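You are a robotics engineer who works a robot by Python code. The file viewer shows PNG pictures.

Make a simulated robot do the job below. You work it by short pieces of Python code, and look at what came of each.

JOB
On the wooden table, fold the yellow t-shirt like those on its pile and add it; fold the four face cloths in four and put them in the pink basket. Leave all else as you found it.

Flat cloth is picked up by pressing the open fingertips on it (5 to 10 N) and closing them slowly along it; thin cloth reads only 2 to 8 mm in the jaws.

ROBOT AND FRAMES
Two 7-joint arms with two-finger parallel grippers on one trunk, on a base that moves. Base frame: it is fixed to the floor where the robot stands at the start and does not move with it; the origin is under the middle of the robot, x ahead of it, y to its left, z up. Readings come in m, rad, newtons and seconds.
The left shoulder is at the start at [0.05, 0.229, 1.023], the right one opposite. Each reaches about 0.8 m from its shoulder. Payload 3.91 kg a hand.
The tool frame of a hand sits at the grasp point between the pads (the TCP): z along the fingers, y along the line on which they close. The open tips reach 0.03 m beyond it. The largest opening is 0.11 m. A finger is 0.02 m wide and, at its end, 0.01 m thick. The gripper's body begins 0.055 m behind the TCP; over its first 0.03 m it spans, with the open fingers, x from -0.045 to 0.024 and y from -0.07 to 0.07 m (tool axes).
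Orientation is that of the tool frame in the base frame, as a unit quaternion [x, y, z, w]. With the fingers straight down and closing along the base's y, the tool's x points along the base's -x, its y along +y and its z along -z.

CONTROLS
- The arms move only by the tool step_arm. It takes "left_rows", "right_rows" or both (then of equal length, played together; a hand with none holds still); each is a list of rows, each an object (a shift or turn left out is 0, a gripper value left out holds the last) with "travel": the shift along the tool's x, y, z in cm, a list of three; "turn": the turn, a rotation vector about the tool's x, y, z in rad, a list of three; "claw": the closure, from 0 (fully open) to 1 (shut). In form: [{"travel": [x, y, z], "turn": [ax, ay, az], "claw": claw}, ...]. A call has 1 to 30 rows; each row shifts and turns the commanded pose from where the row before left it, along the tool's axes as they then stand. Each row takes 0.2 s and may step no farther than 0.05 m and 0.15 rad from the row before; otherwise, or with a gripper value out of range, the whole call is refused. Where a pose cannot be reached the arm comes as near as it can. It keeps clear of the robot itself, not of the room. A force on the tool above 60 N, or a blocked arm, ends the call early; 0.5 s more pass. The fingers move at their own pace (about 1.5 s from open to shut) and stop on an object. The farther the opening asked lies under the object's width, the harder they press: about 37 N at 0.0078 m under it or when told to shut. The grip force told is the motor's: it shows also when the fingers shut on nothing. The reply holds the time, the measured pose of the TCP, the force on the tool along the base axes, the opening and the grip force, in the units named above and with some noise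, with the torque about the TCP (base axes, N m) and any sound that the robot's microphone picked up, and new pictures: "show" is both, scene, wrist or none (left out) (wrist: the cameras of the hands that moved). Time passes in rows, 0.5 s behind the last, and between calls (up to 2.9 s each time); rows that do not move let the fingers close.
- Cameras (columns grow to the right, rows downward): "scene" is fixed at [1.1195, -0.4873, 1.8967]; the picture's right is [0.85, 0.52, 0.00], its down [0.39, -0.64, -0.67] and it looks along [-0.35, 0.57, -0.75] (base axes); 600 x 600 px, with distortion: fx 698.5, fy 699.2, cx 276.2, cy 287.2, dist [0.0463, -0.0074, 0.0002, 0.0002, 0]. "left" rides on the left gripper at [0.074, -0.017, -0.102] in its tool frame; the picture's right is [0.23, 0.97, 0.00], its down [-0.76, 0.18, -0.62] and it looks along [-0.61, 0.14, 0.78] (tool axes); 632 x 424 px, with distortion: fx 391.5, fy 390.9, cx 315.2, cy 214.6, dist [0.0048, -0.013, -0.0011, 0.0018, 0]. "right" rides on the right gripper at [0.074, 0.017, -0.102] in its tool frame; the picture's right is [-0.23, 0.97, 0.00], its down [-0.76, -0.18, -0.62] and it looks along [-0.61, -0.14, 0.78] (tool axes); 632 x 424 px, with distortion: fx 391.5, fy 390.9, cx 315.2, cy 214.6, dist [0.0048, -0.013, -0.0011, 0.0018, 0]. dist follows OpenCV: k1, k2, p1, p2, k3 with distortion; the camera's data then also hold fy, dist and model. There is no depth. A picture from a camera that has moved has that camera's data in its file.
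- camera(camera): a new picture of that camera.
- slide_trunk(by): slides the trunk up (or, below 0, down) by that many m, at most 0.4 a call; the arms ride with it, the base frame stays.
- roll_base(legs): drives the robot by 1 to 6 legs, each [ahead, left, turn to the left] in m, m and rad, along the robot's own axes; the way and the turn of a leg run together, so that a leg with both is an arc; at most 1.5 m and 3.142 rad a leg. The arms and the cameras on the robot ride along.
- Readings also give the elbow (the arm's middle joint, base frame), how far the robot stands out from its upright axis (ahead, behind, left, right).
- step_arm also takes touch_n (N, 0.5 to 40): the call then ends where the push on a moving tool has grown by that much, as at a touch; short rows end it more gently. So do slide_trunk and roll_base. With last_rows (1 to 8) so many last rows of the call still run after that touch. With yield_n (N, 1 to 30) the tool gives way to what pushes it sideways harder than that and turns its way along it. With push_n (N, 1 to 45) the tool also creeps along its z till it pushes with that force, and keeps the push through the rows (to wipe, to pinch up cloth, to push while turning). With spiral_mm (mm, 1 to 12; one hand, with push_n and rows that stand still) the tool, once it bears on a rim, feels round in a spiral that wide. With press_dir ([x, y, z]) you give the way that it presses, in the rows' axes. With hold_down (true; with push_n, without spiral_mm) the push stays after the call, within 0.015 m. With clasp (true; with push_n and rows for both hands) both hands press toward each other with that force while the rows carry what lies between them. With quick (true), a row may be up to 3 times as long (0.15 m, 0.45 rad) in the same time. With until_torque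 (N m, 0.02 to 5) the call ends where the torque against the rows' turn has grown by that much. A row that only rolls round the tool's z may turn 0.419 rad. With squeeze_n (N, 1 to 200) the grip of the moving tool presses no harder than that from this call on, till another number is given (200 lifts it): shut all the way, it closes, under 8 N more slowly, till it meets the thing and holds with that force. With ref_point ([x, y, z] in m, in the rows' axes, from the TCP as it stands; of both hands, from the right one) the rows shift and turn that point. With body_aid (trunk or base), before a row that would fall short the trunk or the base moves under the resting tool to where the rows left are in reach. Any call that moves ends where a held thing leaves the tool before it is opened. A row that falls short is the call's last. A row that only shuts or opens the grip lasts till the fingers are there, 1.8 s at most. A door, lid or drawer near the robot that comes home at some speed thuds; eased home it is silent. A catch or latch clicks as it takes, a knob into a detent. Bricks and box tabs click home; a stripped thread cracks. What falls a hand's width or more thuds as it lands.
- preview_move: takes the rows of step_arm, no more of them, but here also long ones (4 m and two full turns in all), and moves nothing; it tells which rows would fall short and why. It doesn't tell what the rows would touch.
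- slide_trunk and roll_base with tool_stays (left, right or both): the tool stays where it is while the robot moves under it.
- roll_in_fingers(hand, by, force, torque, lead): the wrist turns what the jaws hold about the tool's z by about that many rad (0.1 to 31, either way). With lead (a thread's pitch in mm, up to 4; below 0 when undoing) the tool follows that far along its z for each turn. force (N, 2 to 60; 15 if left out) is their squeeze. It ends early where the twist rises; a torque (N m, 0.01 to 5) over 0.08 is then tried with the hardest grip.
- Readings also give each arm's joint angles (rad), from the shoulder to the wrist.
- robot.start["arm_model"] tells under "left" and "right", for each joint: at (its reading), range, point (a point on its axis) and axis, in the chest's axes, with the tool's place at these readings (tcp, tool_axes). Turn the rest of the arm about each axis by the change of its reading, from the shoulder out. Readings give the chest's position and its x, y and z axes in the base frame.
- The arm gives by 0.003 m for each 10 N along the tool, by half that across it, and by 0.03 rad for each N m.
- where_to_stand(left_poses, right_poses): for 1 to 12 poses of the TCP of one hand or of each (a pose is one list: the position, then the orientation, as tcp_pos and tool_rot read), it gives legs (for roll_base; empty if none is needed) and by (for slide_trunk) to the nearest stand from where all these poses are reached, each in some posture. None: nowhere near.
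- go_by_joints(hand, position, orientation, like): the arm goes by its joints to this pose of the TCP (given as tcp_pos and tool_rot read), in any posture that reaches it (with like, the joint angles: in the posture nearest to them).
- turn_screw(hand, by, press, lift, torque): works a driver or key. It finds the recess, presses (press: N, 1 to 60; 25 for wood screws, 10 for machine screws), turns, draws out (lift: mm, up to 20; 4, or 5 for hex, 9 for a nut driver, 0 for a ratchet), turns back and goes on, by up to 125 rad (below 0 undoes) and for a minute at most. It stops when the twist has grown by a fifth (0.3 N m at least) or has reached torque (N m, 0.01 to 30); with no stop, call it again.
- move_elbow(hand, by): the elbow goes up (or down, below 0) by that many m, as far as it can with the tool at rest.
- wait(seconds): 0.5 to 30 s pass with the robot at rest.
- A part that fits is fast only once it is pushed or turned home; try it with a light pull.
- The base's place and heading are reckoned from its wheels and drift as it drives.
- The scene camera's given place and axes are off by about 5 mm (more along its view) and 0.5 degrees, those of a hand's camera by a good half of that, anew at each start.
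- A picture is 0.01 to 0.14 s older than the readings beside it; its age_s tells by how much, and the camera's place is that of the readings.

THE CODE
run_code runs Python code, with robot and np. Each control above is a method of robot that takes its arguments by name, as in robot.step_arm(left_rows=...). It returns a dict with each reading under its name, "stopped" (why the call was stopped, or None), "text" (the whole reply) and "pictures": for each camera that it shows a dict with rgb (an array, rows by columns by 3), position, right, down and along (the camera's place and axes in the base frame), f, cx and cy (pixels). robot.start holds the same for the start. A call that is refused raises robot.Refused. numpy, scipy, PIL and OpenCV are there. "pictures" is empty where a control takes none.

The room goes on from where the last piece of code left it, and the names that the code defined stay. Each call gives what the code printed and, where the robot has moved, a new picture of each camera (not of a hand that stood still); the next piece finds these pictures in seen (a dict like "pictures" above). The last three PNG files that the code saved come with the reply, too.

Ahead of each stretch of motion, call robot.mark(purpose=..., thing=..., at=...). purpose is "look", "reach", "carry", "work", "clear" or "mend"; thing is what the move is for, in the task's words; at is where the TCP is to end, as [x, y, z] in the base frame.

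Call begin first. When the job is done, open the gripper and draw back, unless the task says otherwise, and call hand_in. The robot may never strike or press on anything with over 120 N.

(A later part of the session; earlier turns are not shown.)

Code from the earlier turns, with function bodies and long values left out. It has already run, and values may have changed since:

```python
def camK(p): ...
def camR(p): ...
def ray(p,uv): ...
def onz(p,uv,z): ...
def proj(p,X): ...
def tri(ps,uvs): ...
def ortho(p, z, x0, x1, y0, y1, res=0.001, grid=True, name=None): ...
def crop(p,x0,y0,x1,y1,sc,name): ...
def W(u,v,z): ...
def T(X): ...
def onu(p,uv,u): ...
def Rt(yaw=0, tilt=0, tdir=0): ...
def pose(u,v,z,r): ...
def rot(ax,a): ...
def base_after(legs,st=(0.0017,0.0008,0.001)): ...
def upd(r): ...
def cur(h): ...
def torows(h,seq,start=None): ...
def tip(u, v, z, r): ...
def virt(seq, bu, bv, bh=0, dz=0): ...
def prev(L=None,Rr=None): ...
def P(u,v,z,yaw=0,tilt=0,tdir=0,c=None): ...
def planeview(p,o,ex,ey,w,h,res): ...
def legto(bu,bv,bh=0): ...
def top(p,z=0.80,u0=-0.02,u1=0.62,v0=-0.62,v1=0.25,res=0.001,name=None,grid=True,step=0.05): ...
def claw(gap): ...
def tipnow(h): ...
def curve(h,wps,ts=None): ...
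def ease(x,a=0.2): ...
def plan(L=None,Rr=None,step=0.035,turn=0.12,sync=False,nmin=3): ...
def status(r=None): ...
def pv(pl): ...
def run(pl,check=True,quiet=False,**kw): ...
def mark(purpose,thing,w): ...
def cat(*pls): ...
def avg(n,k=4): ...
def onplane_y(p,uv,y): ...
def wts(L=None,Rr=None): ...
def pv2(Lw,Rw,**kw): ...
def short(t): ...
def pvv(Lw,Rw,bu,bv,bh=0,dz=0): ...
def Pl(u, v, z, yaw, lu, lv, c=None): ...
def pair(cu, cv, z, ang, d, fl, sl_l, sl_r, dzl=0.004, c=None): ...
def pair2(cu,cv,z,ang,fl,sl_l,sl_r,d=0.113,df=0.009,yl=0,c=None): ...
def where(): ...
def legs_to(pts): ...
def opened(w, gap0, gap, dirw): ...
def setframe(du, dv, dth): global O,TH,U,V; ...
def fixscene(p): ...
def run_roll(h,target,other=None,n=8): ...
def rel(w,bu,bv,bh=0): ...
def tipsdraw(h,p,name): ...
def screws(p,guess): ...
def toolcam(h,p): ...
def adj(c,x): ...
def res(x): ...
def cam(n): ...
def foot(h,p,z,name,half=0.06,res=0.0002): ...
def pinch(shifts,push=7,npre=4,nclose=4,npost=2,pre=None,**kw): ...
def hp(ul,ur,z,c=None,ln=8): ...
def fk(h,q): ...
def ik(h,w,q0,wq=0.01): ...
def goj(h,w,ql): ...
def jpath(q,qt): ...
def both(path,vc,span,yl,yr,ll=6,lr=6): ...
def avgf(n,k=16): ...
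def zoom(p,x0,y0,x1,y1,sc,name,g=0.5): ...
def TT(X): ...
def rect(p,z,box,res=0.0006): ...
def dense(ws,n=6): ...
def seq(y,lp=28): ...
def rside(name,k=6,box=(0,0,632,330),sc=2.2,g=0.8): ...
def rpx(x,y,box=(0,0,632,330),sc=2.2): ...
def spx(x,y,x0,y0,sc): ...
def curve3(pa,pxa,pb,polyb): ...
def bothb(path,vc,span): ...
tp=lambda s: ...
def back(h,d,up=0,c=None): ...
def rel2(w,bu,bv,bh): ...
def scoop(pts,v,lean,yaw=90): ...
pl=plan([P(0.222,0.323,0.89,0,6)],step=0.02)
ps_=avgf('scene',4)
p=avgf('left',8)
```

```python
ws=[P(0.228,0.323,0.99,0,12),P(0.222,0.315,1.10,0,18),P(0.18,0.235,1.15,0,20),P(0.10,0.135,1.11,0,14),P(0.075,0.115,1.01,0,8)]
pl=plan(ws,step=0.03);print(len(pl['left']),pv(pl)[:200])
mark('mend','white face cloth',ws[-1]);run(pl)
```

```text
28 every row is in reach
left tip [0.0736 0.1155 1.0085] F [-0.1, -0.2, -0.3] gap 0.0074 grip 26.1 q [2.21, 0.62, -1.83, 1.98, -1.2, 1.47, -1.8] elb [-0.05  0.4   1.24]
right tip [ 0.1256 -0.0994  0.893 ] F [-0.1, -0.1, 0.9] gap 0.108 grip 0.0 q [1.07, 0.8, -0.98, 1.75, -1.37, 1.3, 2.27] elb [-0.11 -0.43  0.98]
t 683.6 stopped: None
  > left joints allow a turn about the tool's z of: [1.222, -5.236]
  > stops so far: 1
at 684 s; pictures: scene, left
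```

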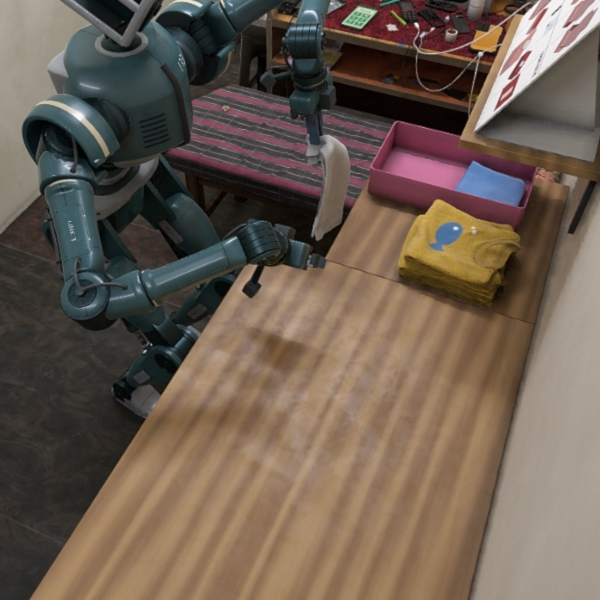

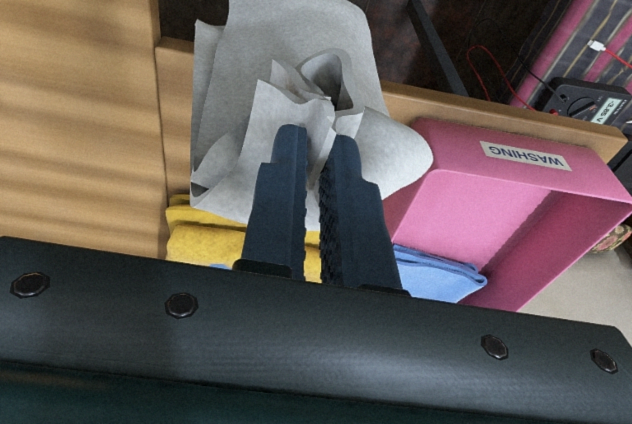

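```python
B=dict(box=(200,20,480,300),sc=4)
pr_=rside('a.png',k=4,g=0.9,**B);ps_=avgf('scene',6);zoom(ps_,280,120,400,270,7,'b.png',0.9)
```

```text
at 685 s; pictures: a.png, b.png
```

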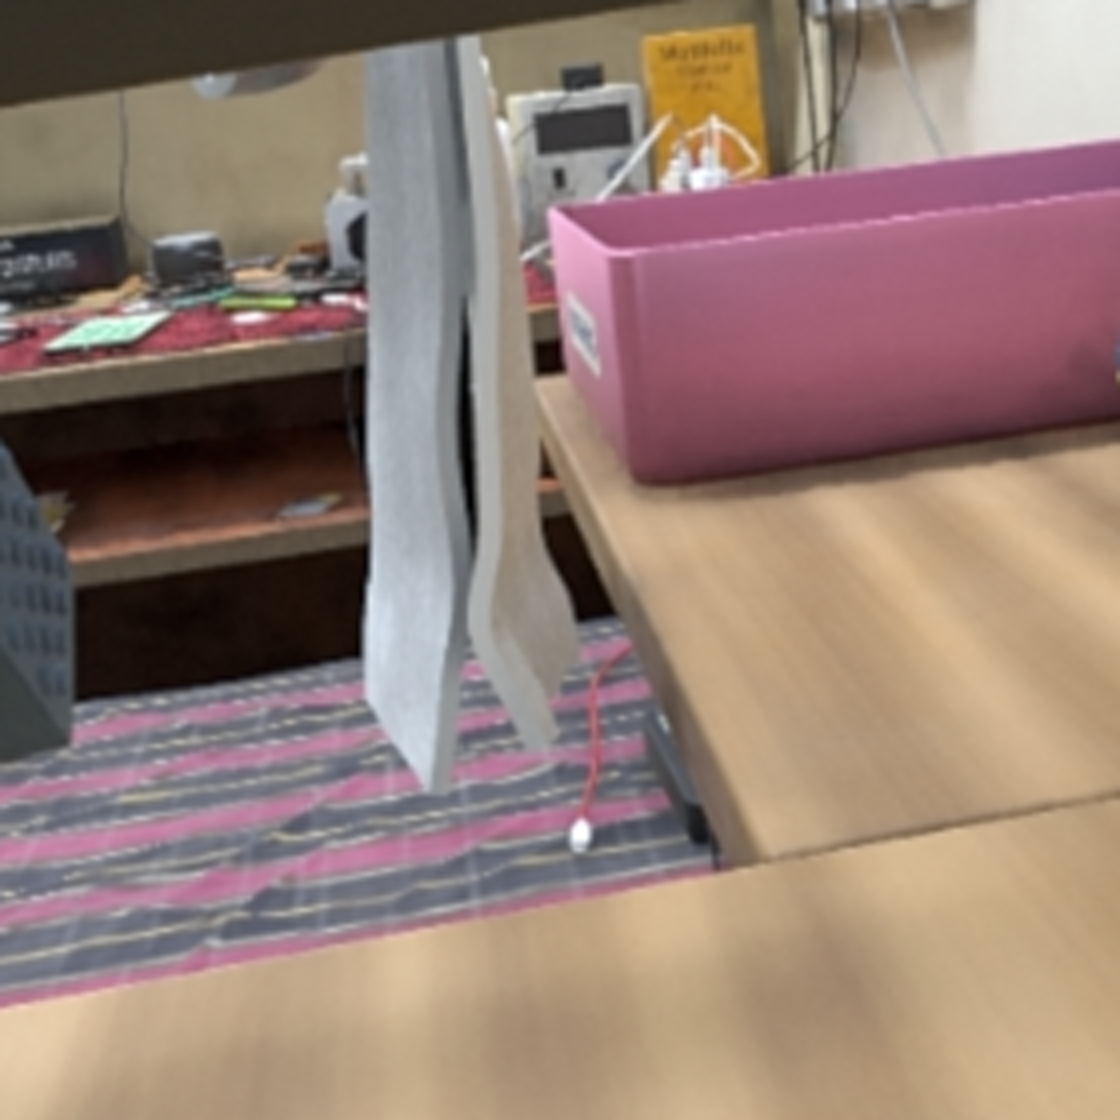

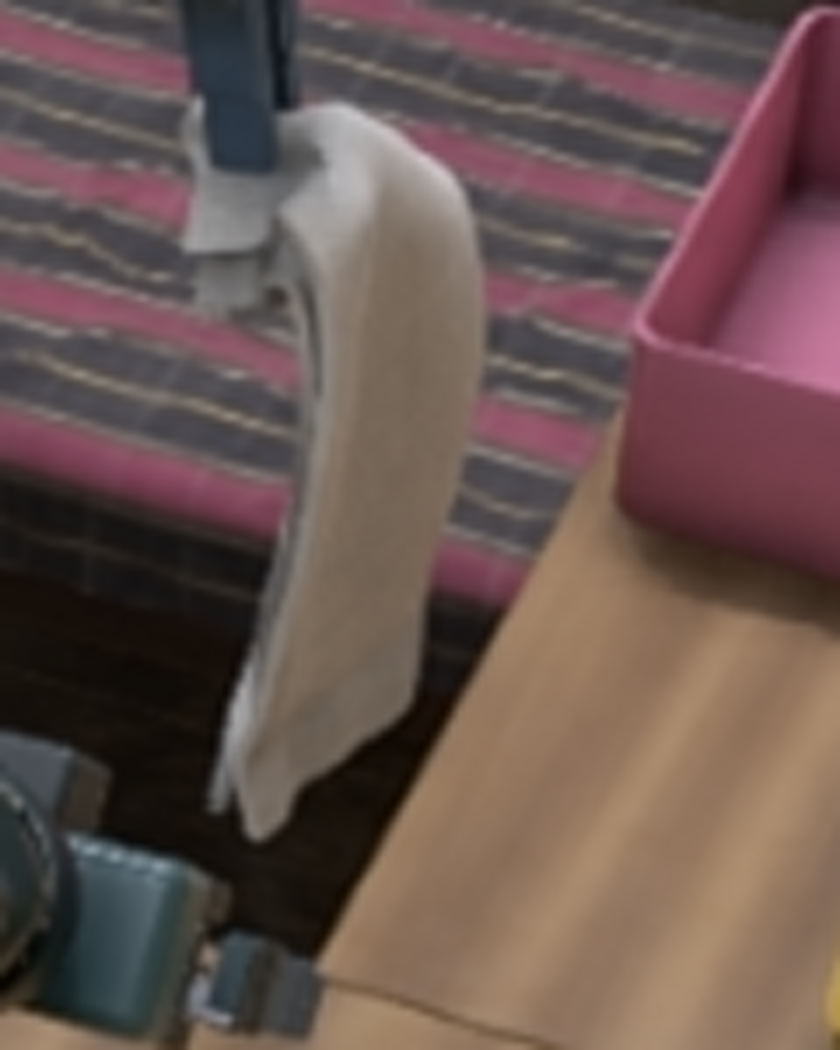

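```python
ws=[P(0.085,0.112,0.965,0,8),P(0.13,0.11,0.945,0,8),P(0.198,0.11,0.94,0,8)]
pl=plan(ws,step=0.022);print(len(pl['left']),pv(pl)[:200])
mark('mend','white face cloth',ws[-1]);run(pl)
B=dict(box=(180,40,460,300),sc=4.4)
pr_=rside('a.png',k=4,g=0.9,**B);ps_=avgf('scene',6);zoom(ps_,310,160,420,270,8,'b.png',0.9)
```

```text
11 every row is in reach
left tip [0.1979 0.1092 0.9402] F [-0.3, -0.3, -0.2] gap 0.0074 grip 25.0 q [1.98, 0.47, -1.92, 1.54, -1.32, 1.36, -2.08] elb [0.   0.36 1.19]
right tip [ 0.1256 -0.0994  0.893 ] F [0.0, -0.2, 1.0] gap 0.108 grip 0.1 q [1.07, 0.8, -0.98, 1.75, -1.37, 1.3, 2.27] elb [-0.11 -0.43  0.98]
t 687.4 stopped: None
  > left joints allow a turn about the tool's z of: [0.873, -5.236]
  > stops so far: 1
at 688 s; pictures: scene, left, a.png, b.png
```

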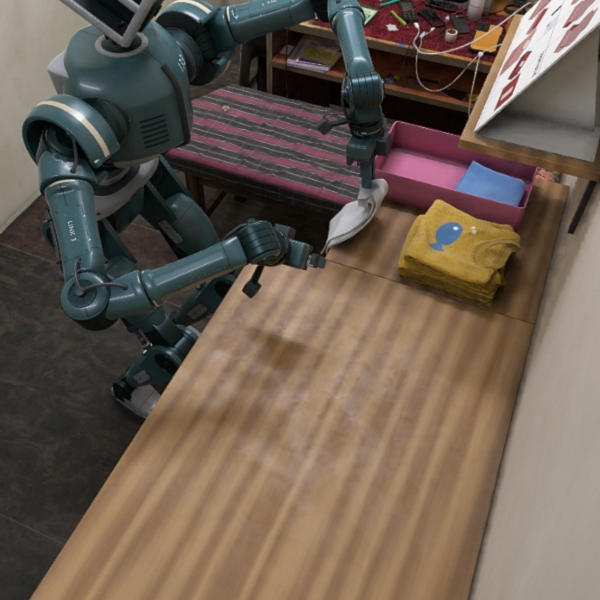

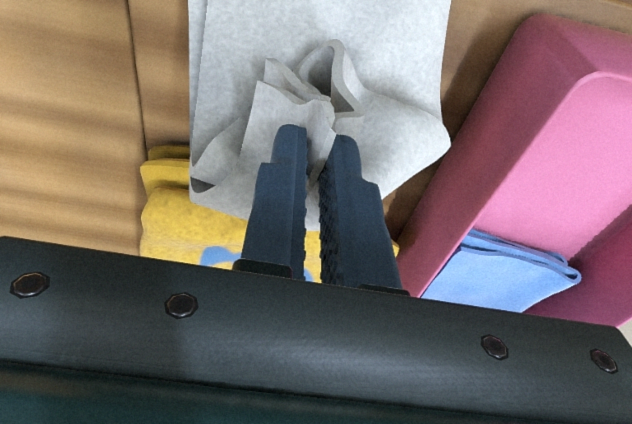

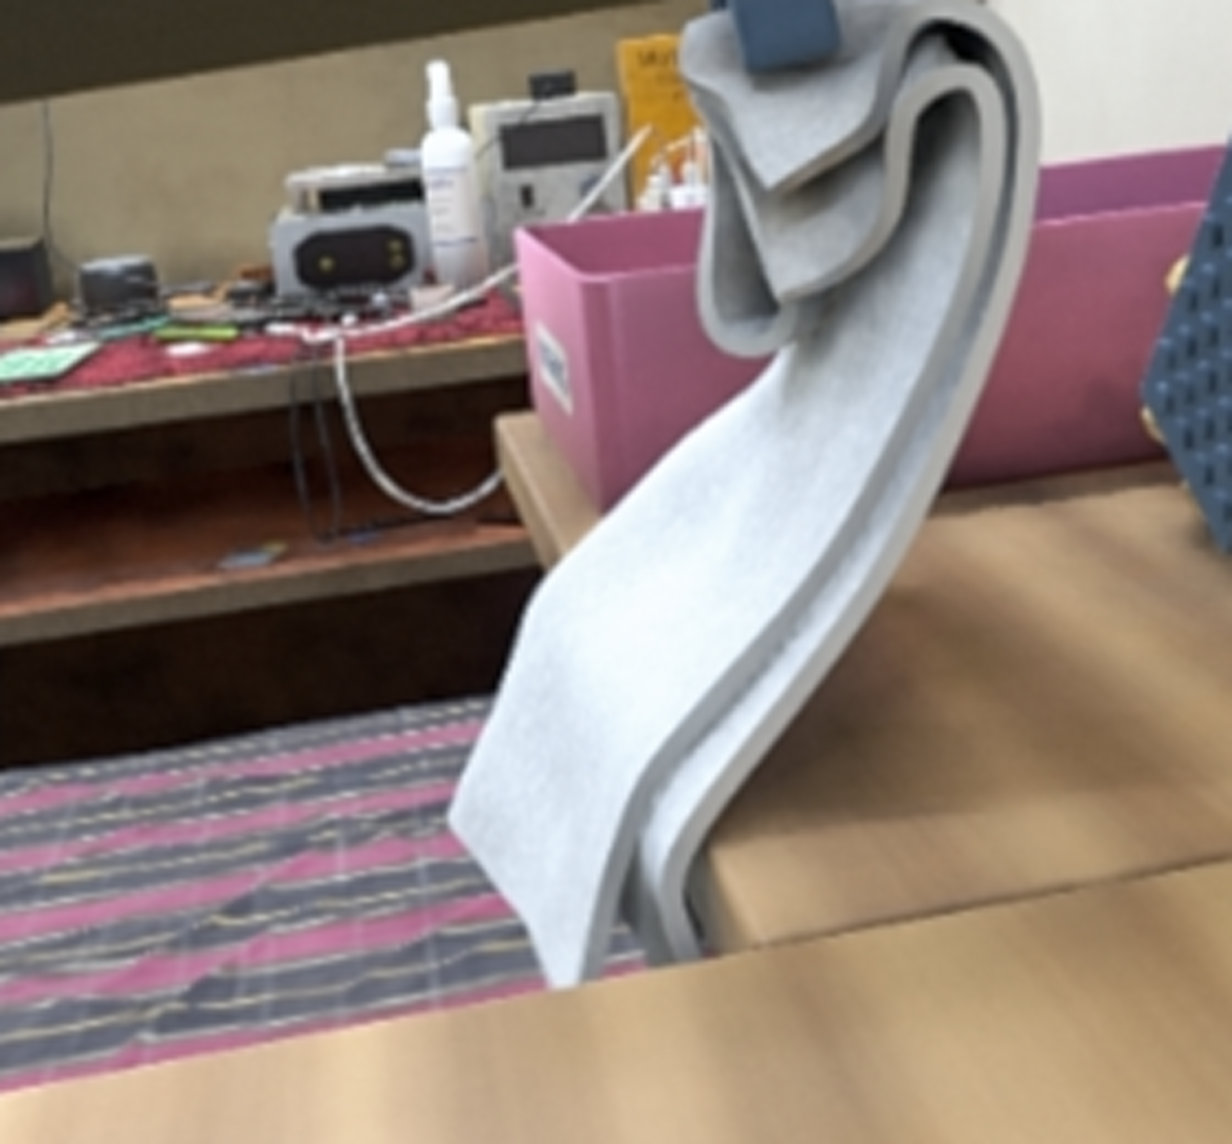

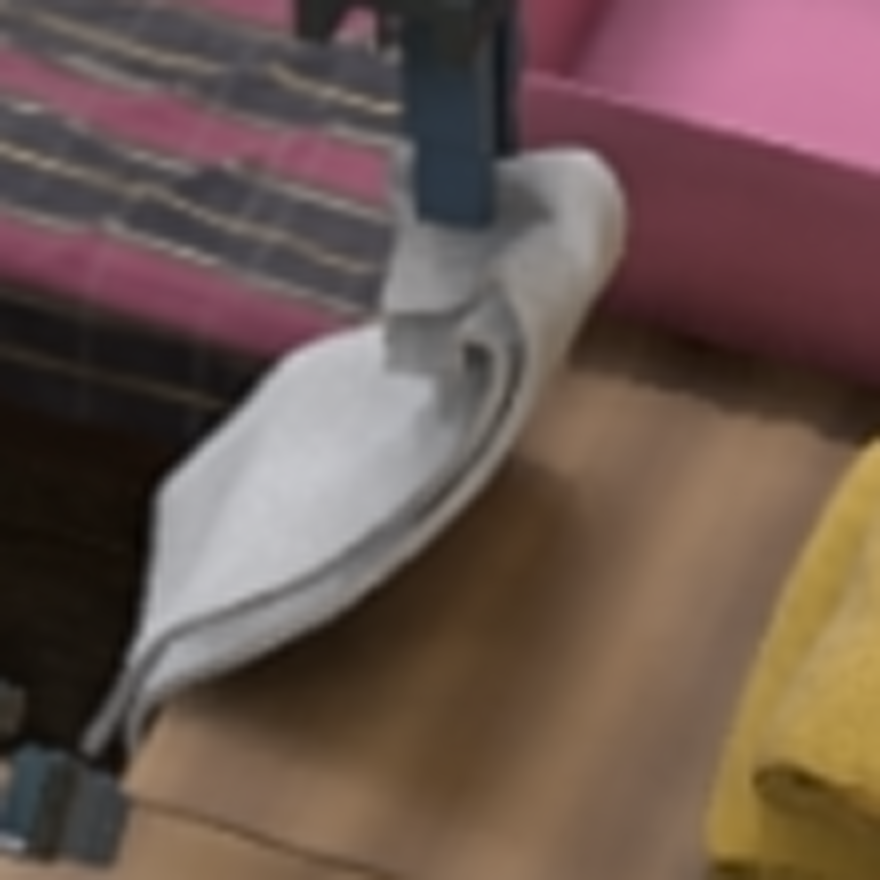

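```python
run(plan([P(0.23,0.112,0.94,0,8)],step=0.012),quiet=True)
pr_=rside('a.png',k=4,g=0.9,**B);ps_=avgf('scene',6);zoom(ps_,310,160,420,270,8,'b.png',0.9)
```

```text
at 690 s; pictures: scene, left, a.png, b.png
```

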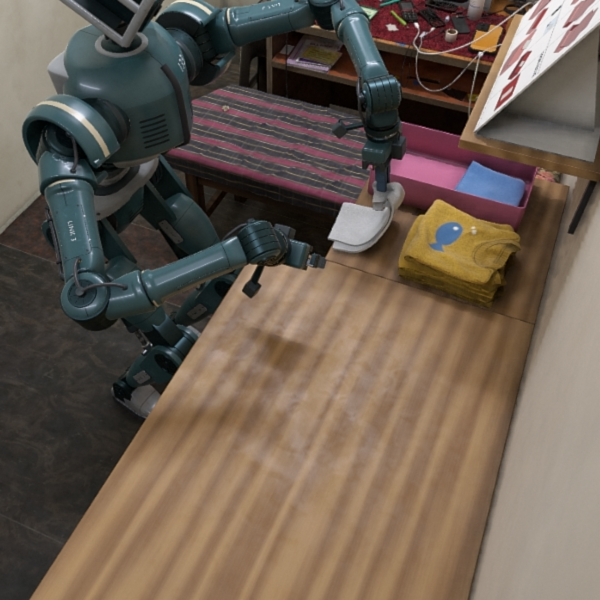

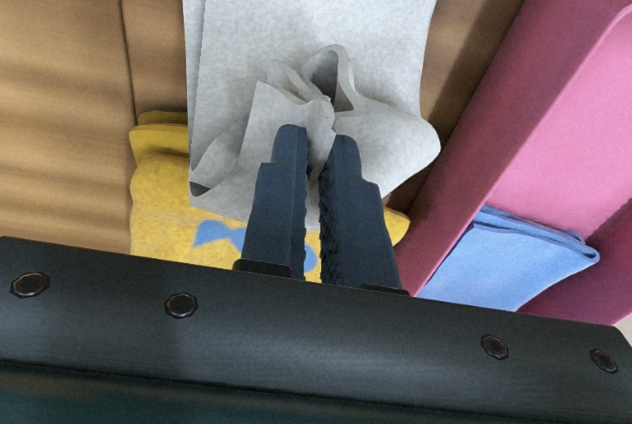

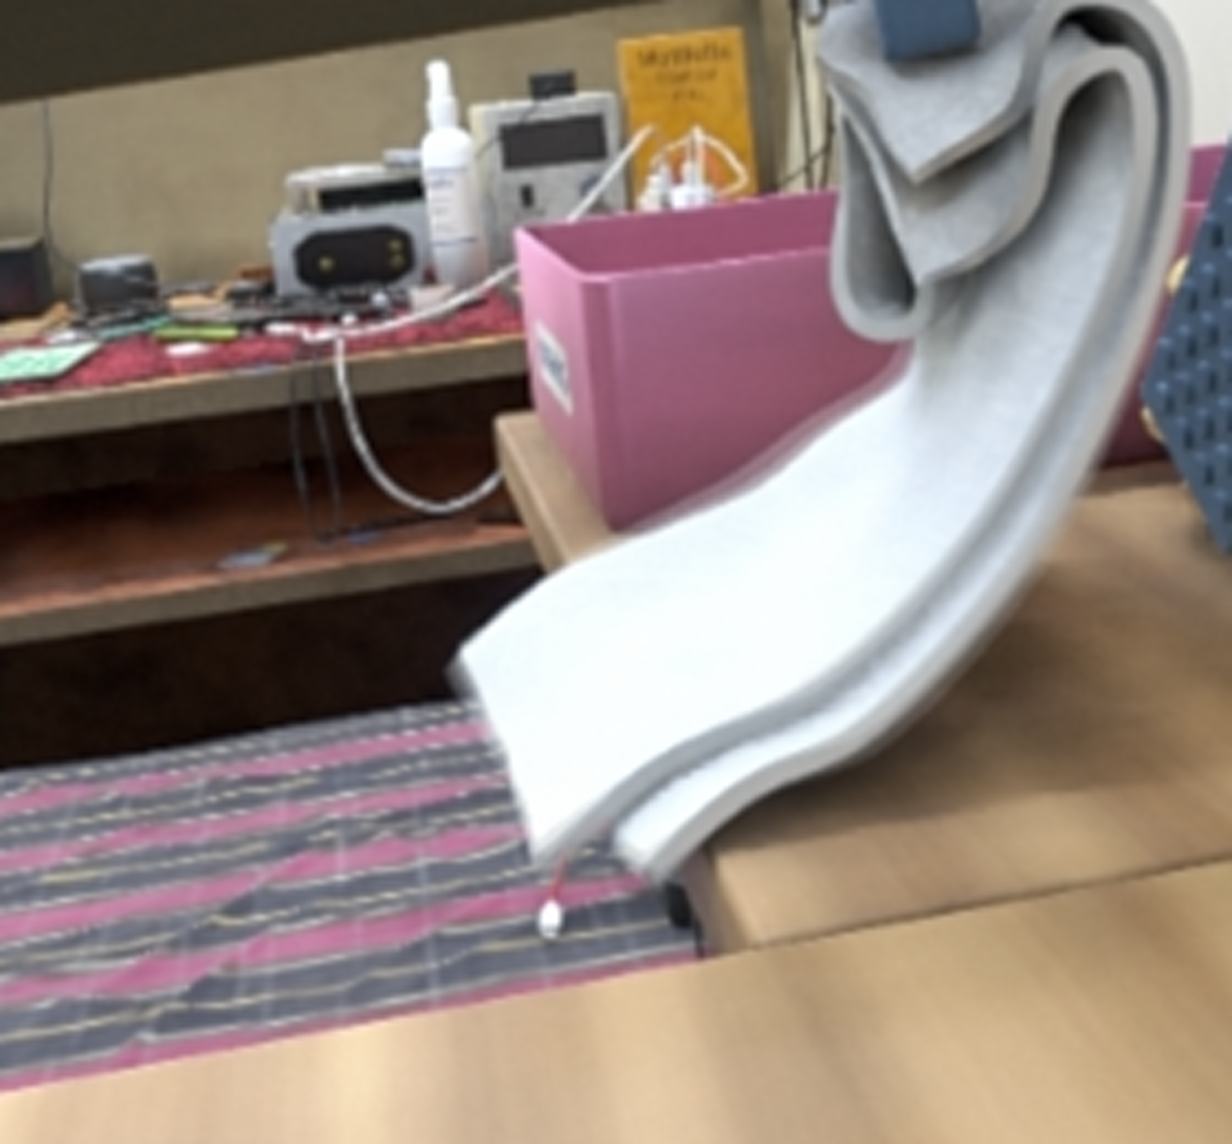

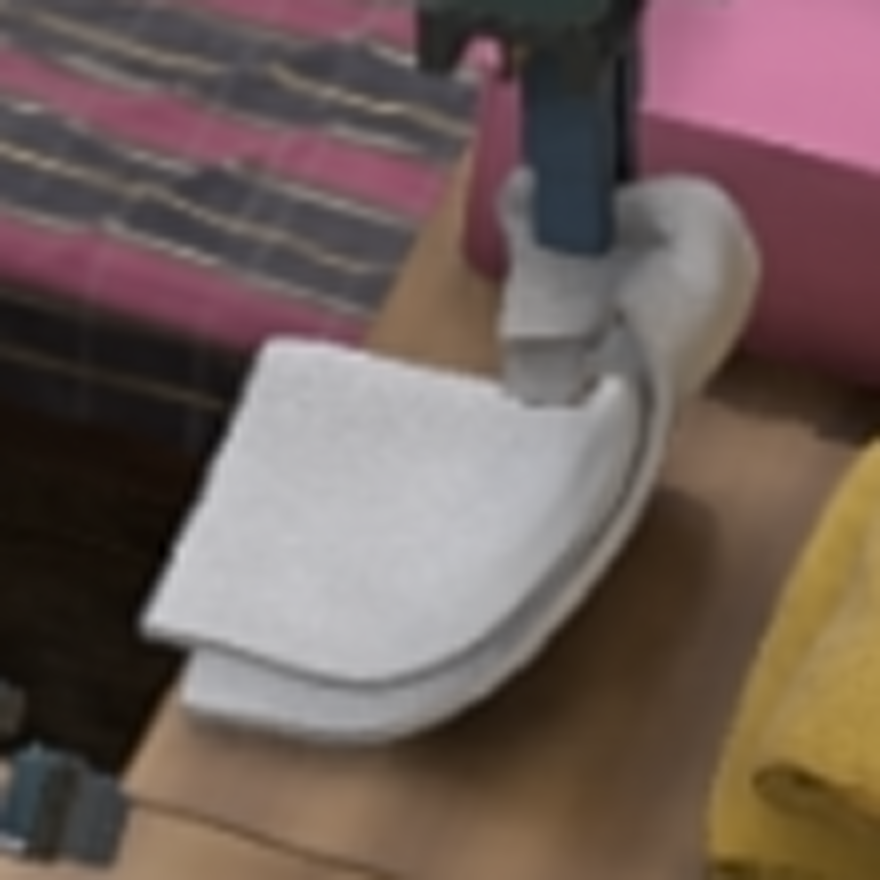

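```python
pr_=rside('a.png',k=4,g=0.9,**B);ps_=avgf('scene',6);top(ps_,z=0.81,u0=0.08,u1=0.32,v0=0.0,v1=0.26,res=0.0003,name='b.png',step=0.02)
```

```text
at 690 s; pictures: a.png, b.png
```

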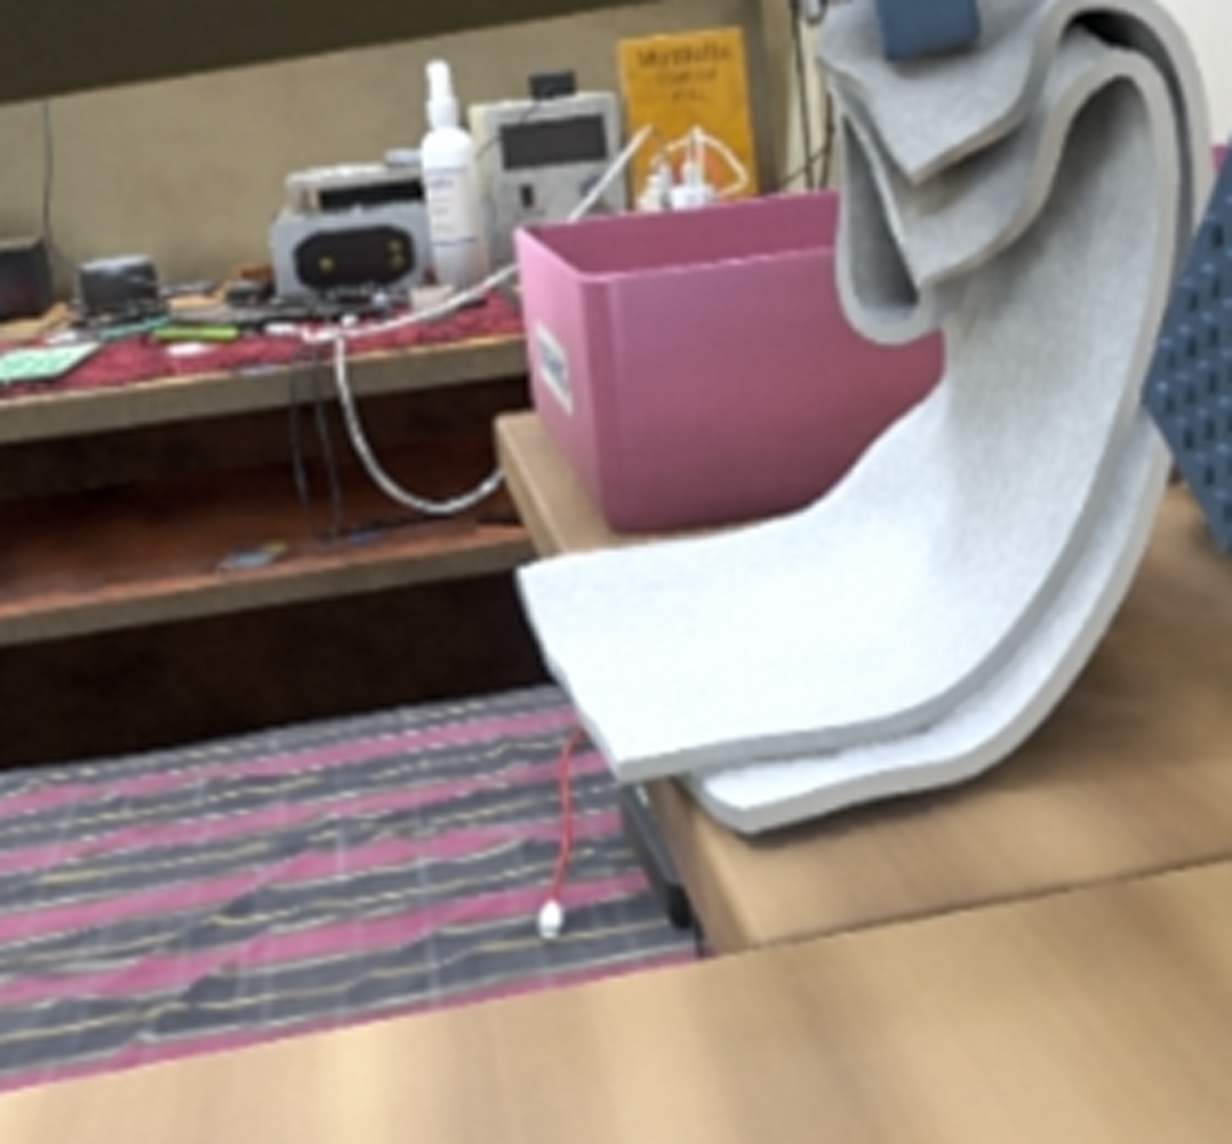

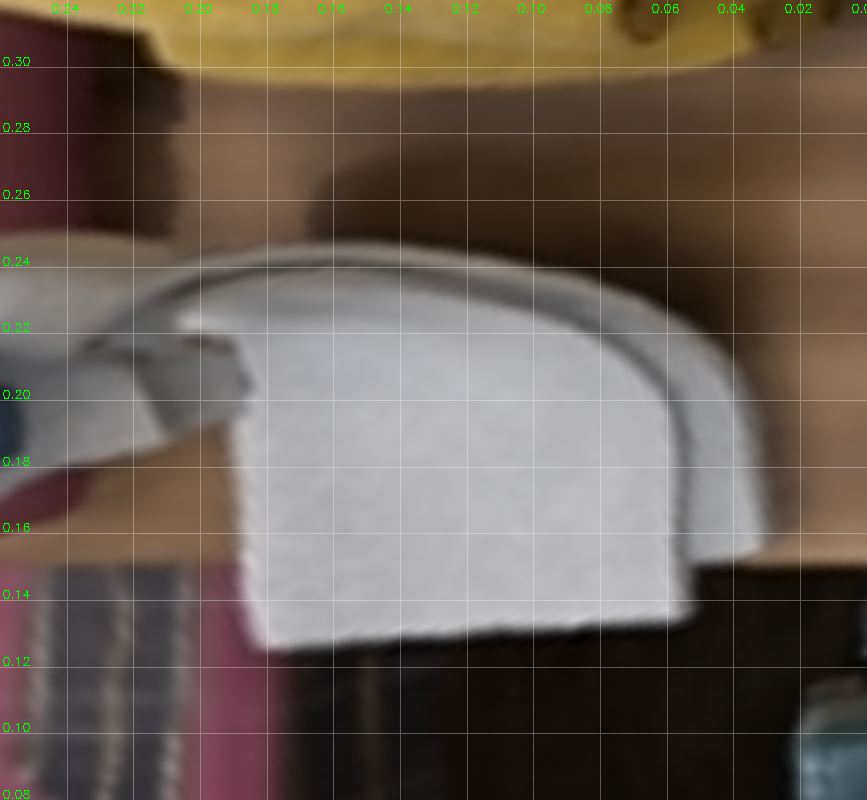

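```python
ws=[P(0.19,0.112,0.935,0,4),P(0.155,0.112,0.905,0,2),P(0.142,0.112,0.872,0,2)]
pl=plan(ws,step=0.018);print(len(pl['left']),pv(pl)[:200]);run(pl)
pr_=rside('a.png',k=4,g=0.9,**B);ps_=avgf('scene',6);top(ps_,z=0.81,u0=0.08,u1=0.32,v0=0.0,v1=0.26,res=0.0003,name='b.png',step=0.02)
```

```text
9 every row is in reach
left tip [0.1431 0.1114 0.8723] F [0.0, -0.2, -0.1] gap 0.0074 grip 25.5 q [1.9, 0.52, -1.97, 1.71, -1.35, 1.29, -1.96] elb [0.   0.37 1.17]
right tip [ 0.1256 -0.0994  0.893 ] F [0.1, -0.3, 1.1] gap 0.108 grip 0.0 q [1.07, 0.8, -0.98, 1.75, -1.37, 1.3, 2.27] elb [-0.11 -0.43  0.98]
t 692.5 stopped: None
  > left joints allow a turn about the tool's z of: [1.047, -5.236]
  > stops so far: 1
at 692 s; pictures: scene, left, a.png, b.png
```

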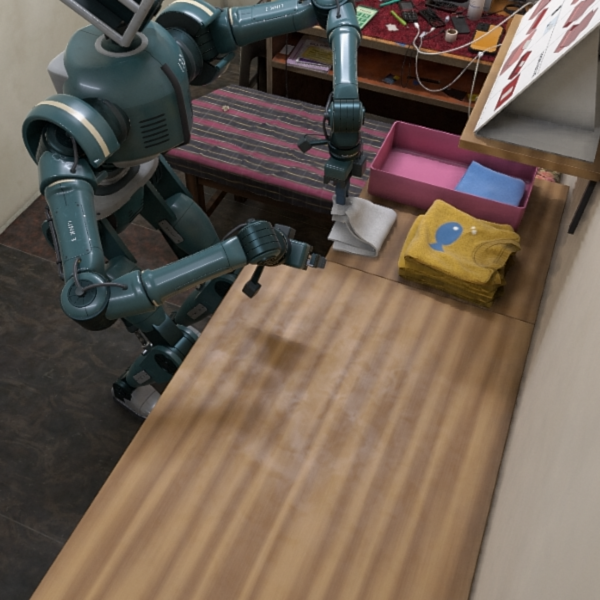

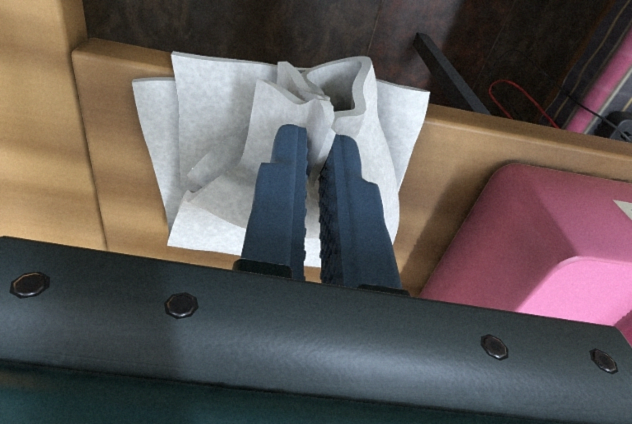

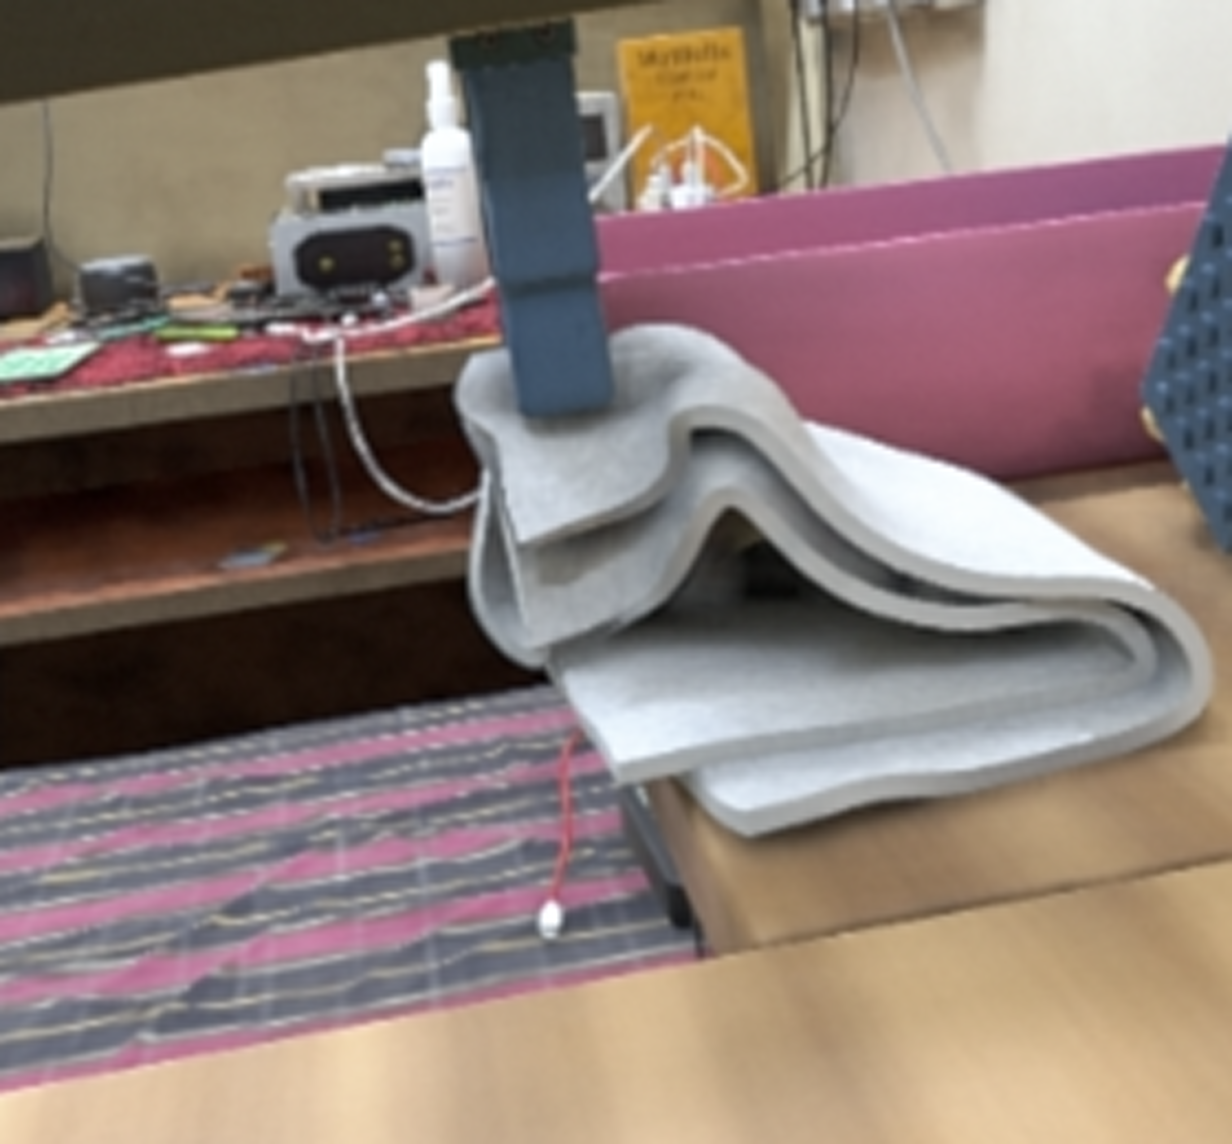

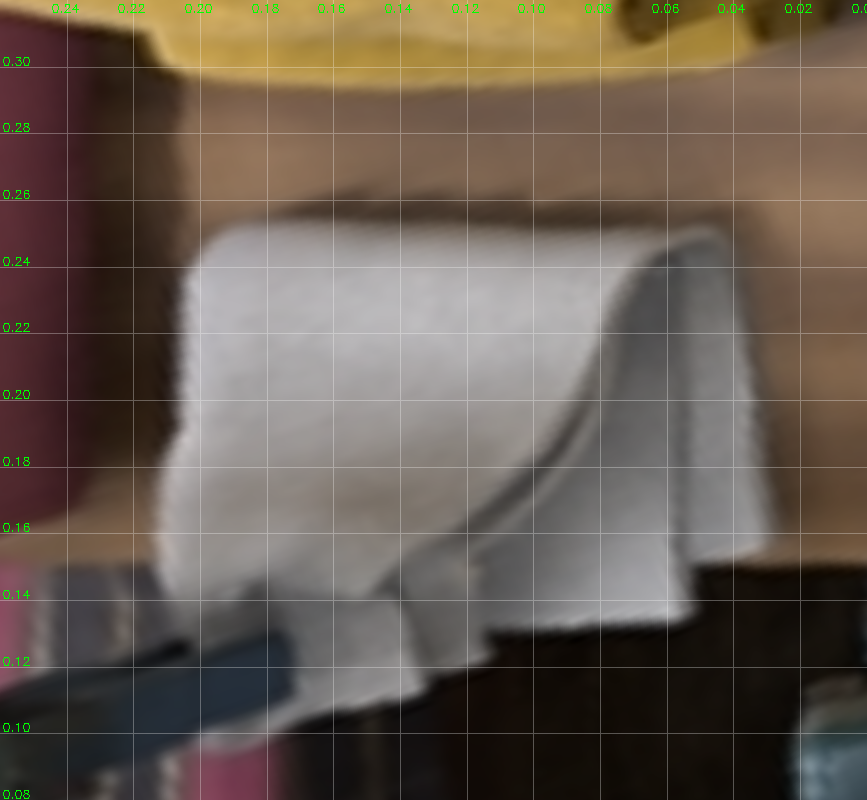

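```python
ws=[P(0.152,0.134,0.877,0,2),P(0.154,0.122,0.861,0,2),P(0.154,0.098,0.846,0,2)]
pl=plan(ws,step=0.012);print(len(pl['left']),pv(pl)[:200]);run(pl)
pr_=rside('a.png',k=4,g=0.9,**B);p=avgf('left',3);zoom(p,120,20,500,270,3.6,'b.png',0.9)
```

```text
10 every row is in reach
left tip [0.1536 0.0978 0.8462] F [0.0, -0.2, 0.4] gap 0.0074 grip 25.8 q [1.84, 0.46, -2.0, 1.65, -1.38, 1.24, -1.96] elb [0.01 0.35 1.15]
right tip [ 0.1256 -0.0994  0.893 ] F [0.3, 0.1, 0.9] gap 0.108 grip 0.0 q [1.07, 0.8, -0.98, 1.75, -1.37, 1.3, 2.27] elb [-0.11 -0.43  0.98]
t 694.9 stopped: None
  > left joints allow a turn about the tool's z of: [1.047, -5.236]
  > stops so far: 1
at 695 s; pictures: scene, left, a.png, b.png
```

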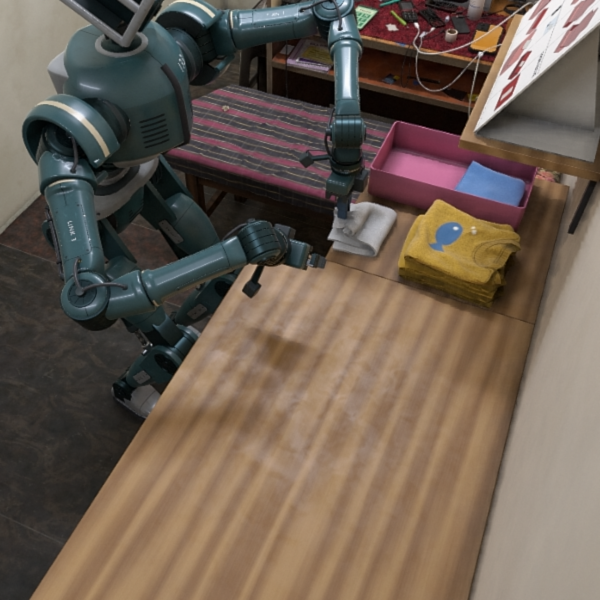

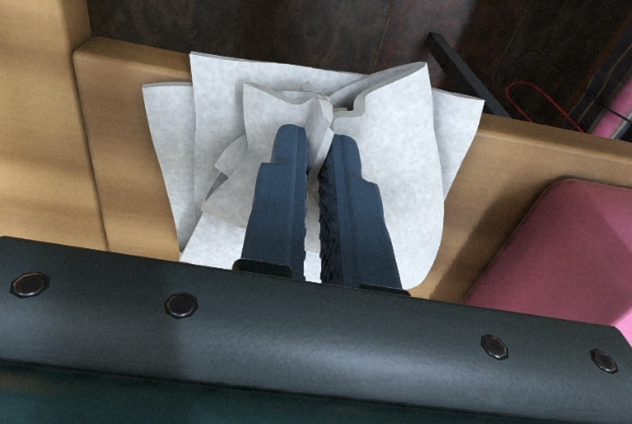

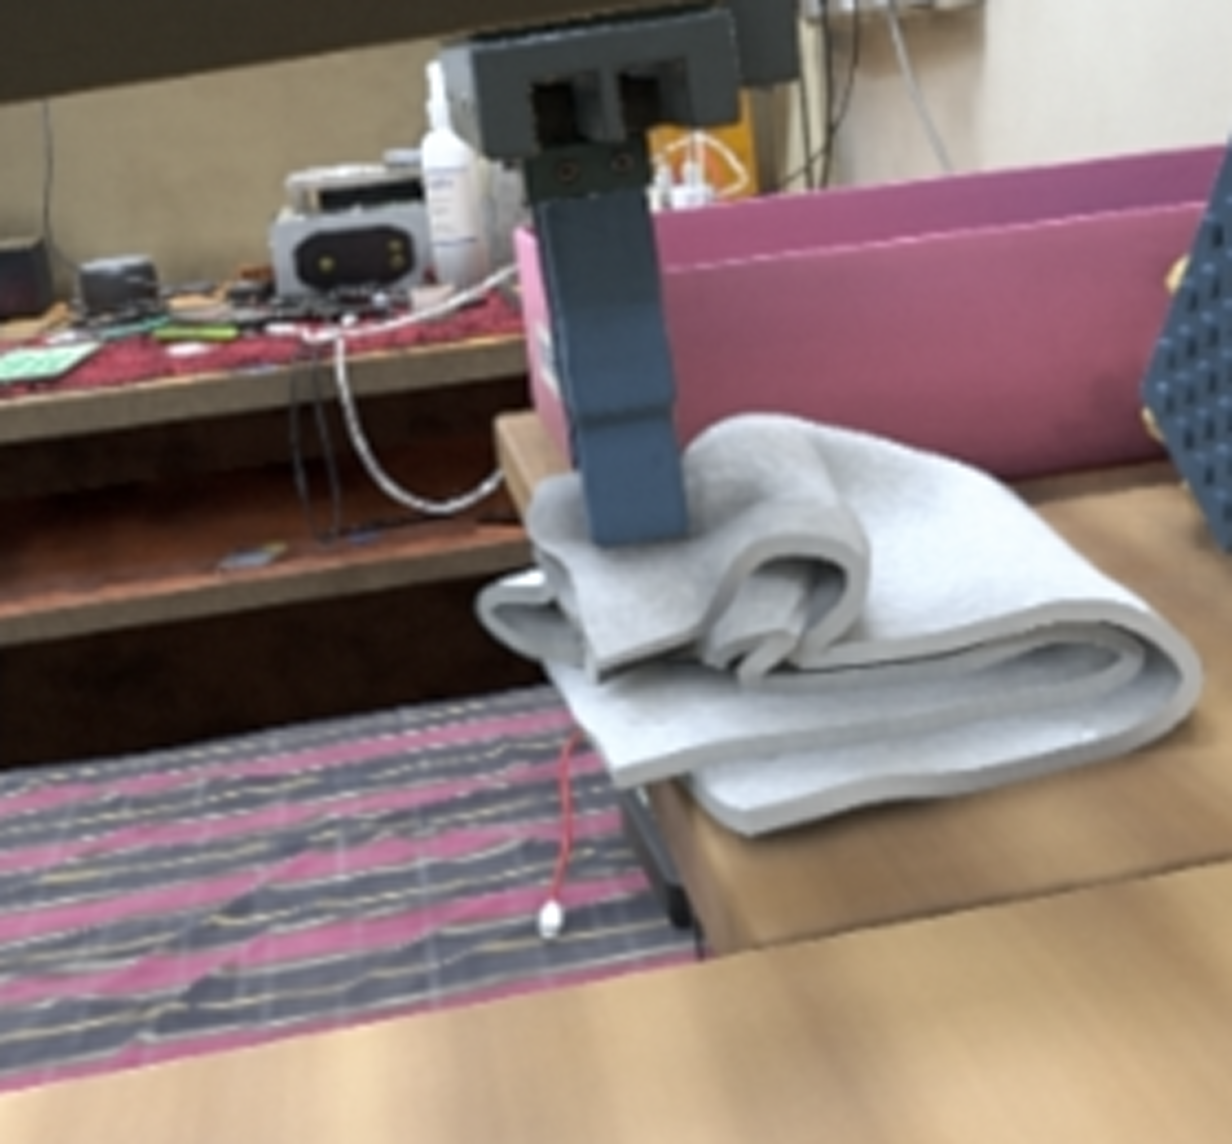

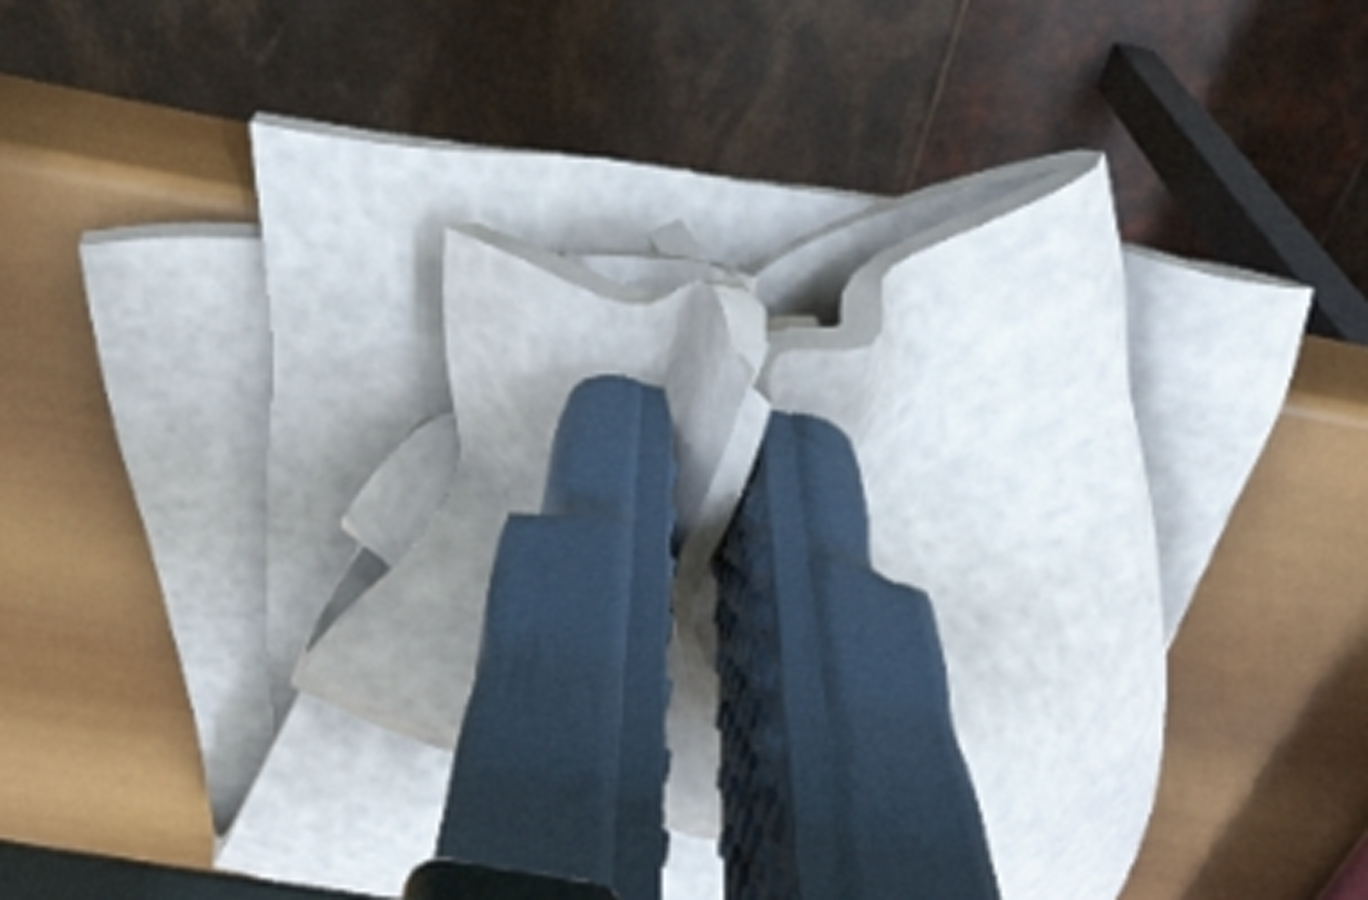

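```python
ws=[P(0.15,0.112,0.855,0,2),P(0.147,0.136,0.853,0,2),P(0.148,0.147,0.838,0,2)]
pl=plan(ws,step=0.012);print(len(pl['left']),pv(pl)[:200]);run(pl)
pr_=rside('a.png',k=4,g=0.9,**B);p=avgf('left',3);zoom(p,100,20,480,270,3.6,'b.png',0.9)
```

```text
7 every row is in reach
left tip [0.1484 0.1471 0.8373] F [-0.3, -0.5, 0.6] gap 0.0074 grip 25.5 q [1.87, 0.59, -2.05, 1.73, -1.4, 1.22, -2.02] elb [-0.    0.39  1.15]
right tip [ 0.1254 -0.0995  0.8925] F [0.1, -0.2, 0.7] gap 0.108 grip 0.0 q [1.07, 0.8, -0.98, 1.75, -1.37, 1.3, 2.27] elb [-0.11 -0.43  0.98]
t 696.8 stopped: None
  > left joints allow a turn about the tool's z of: [0.873, -5.061]
  > stops so far: 1
at 697 s; pictures: scene, left, a.png, b.png
```

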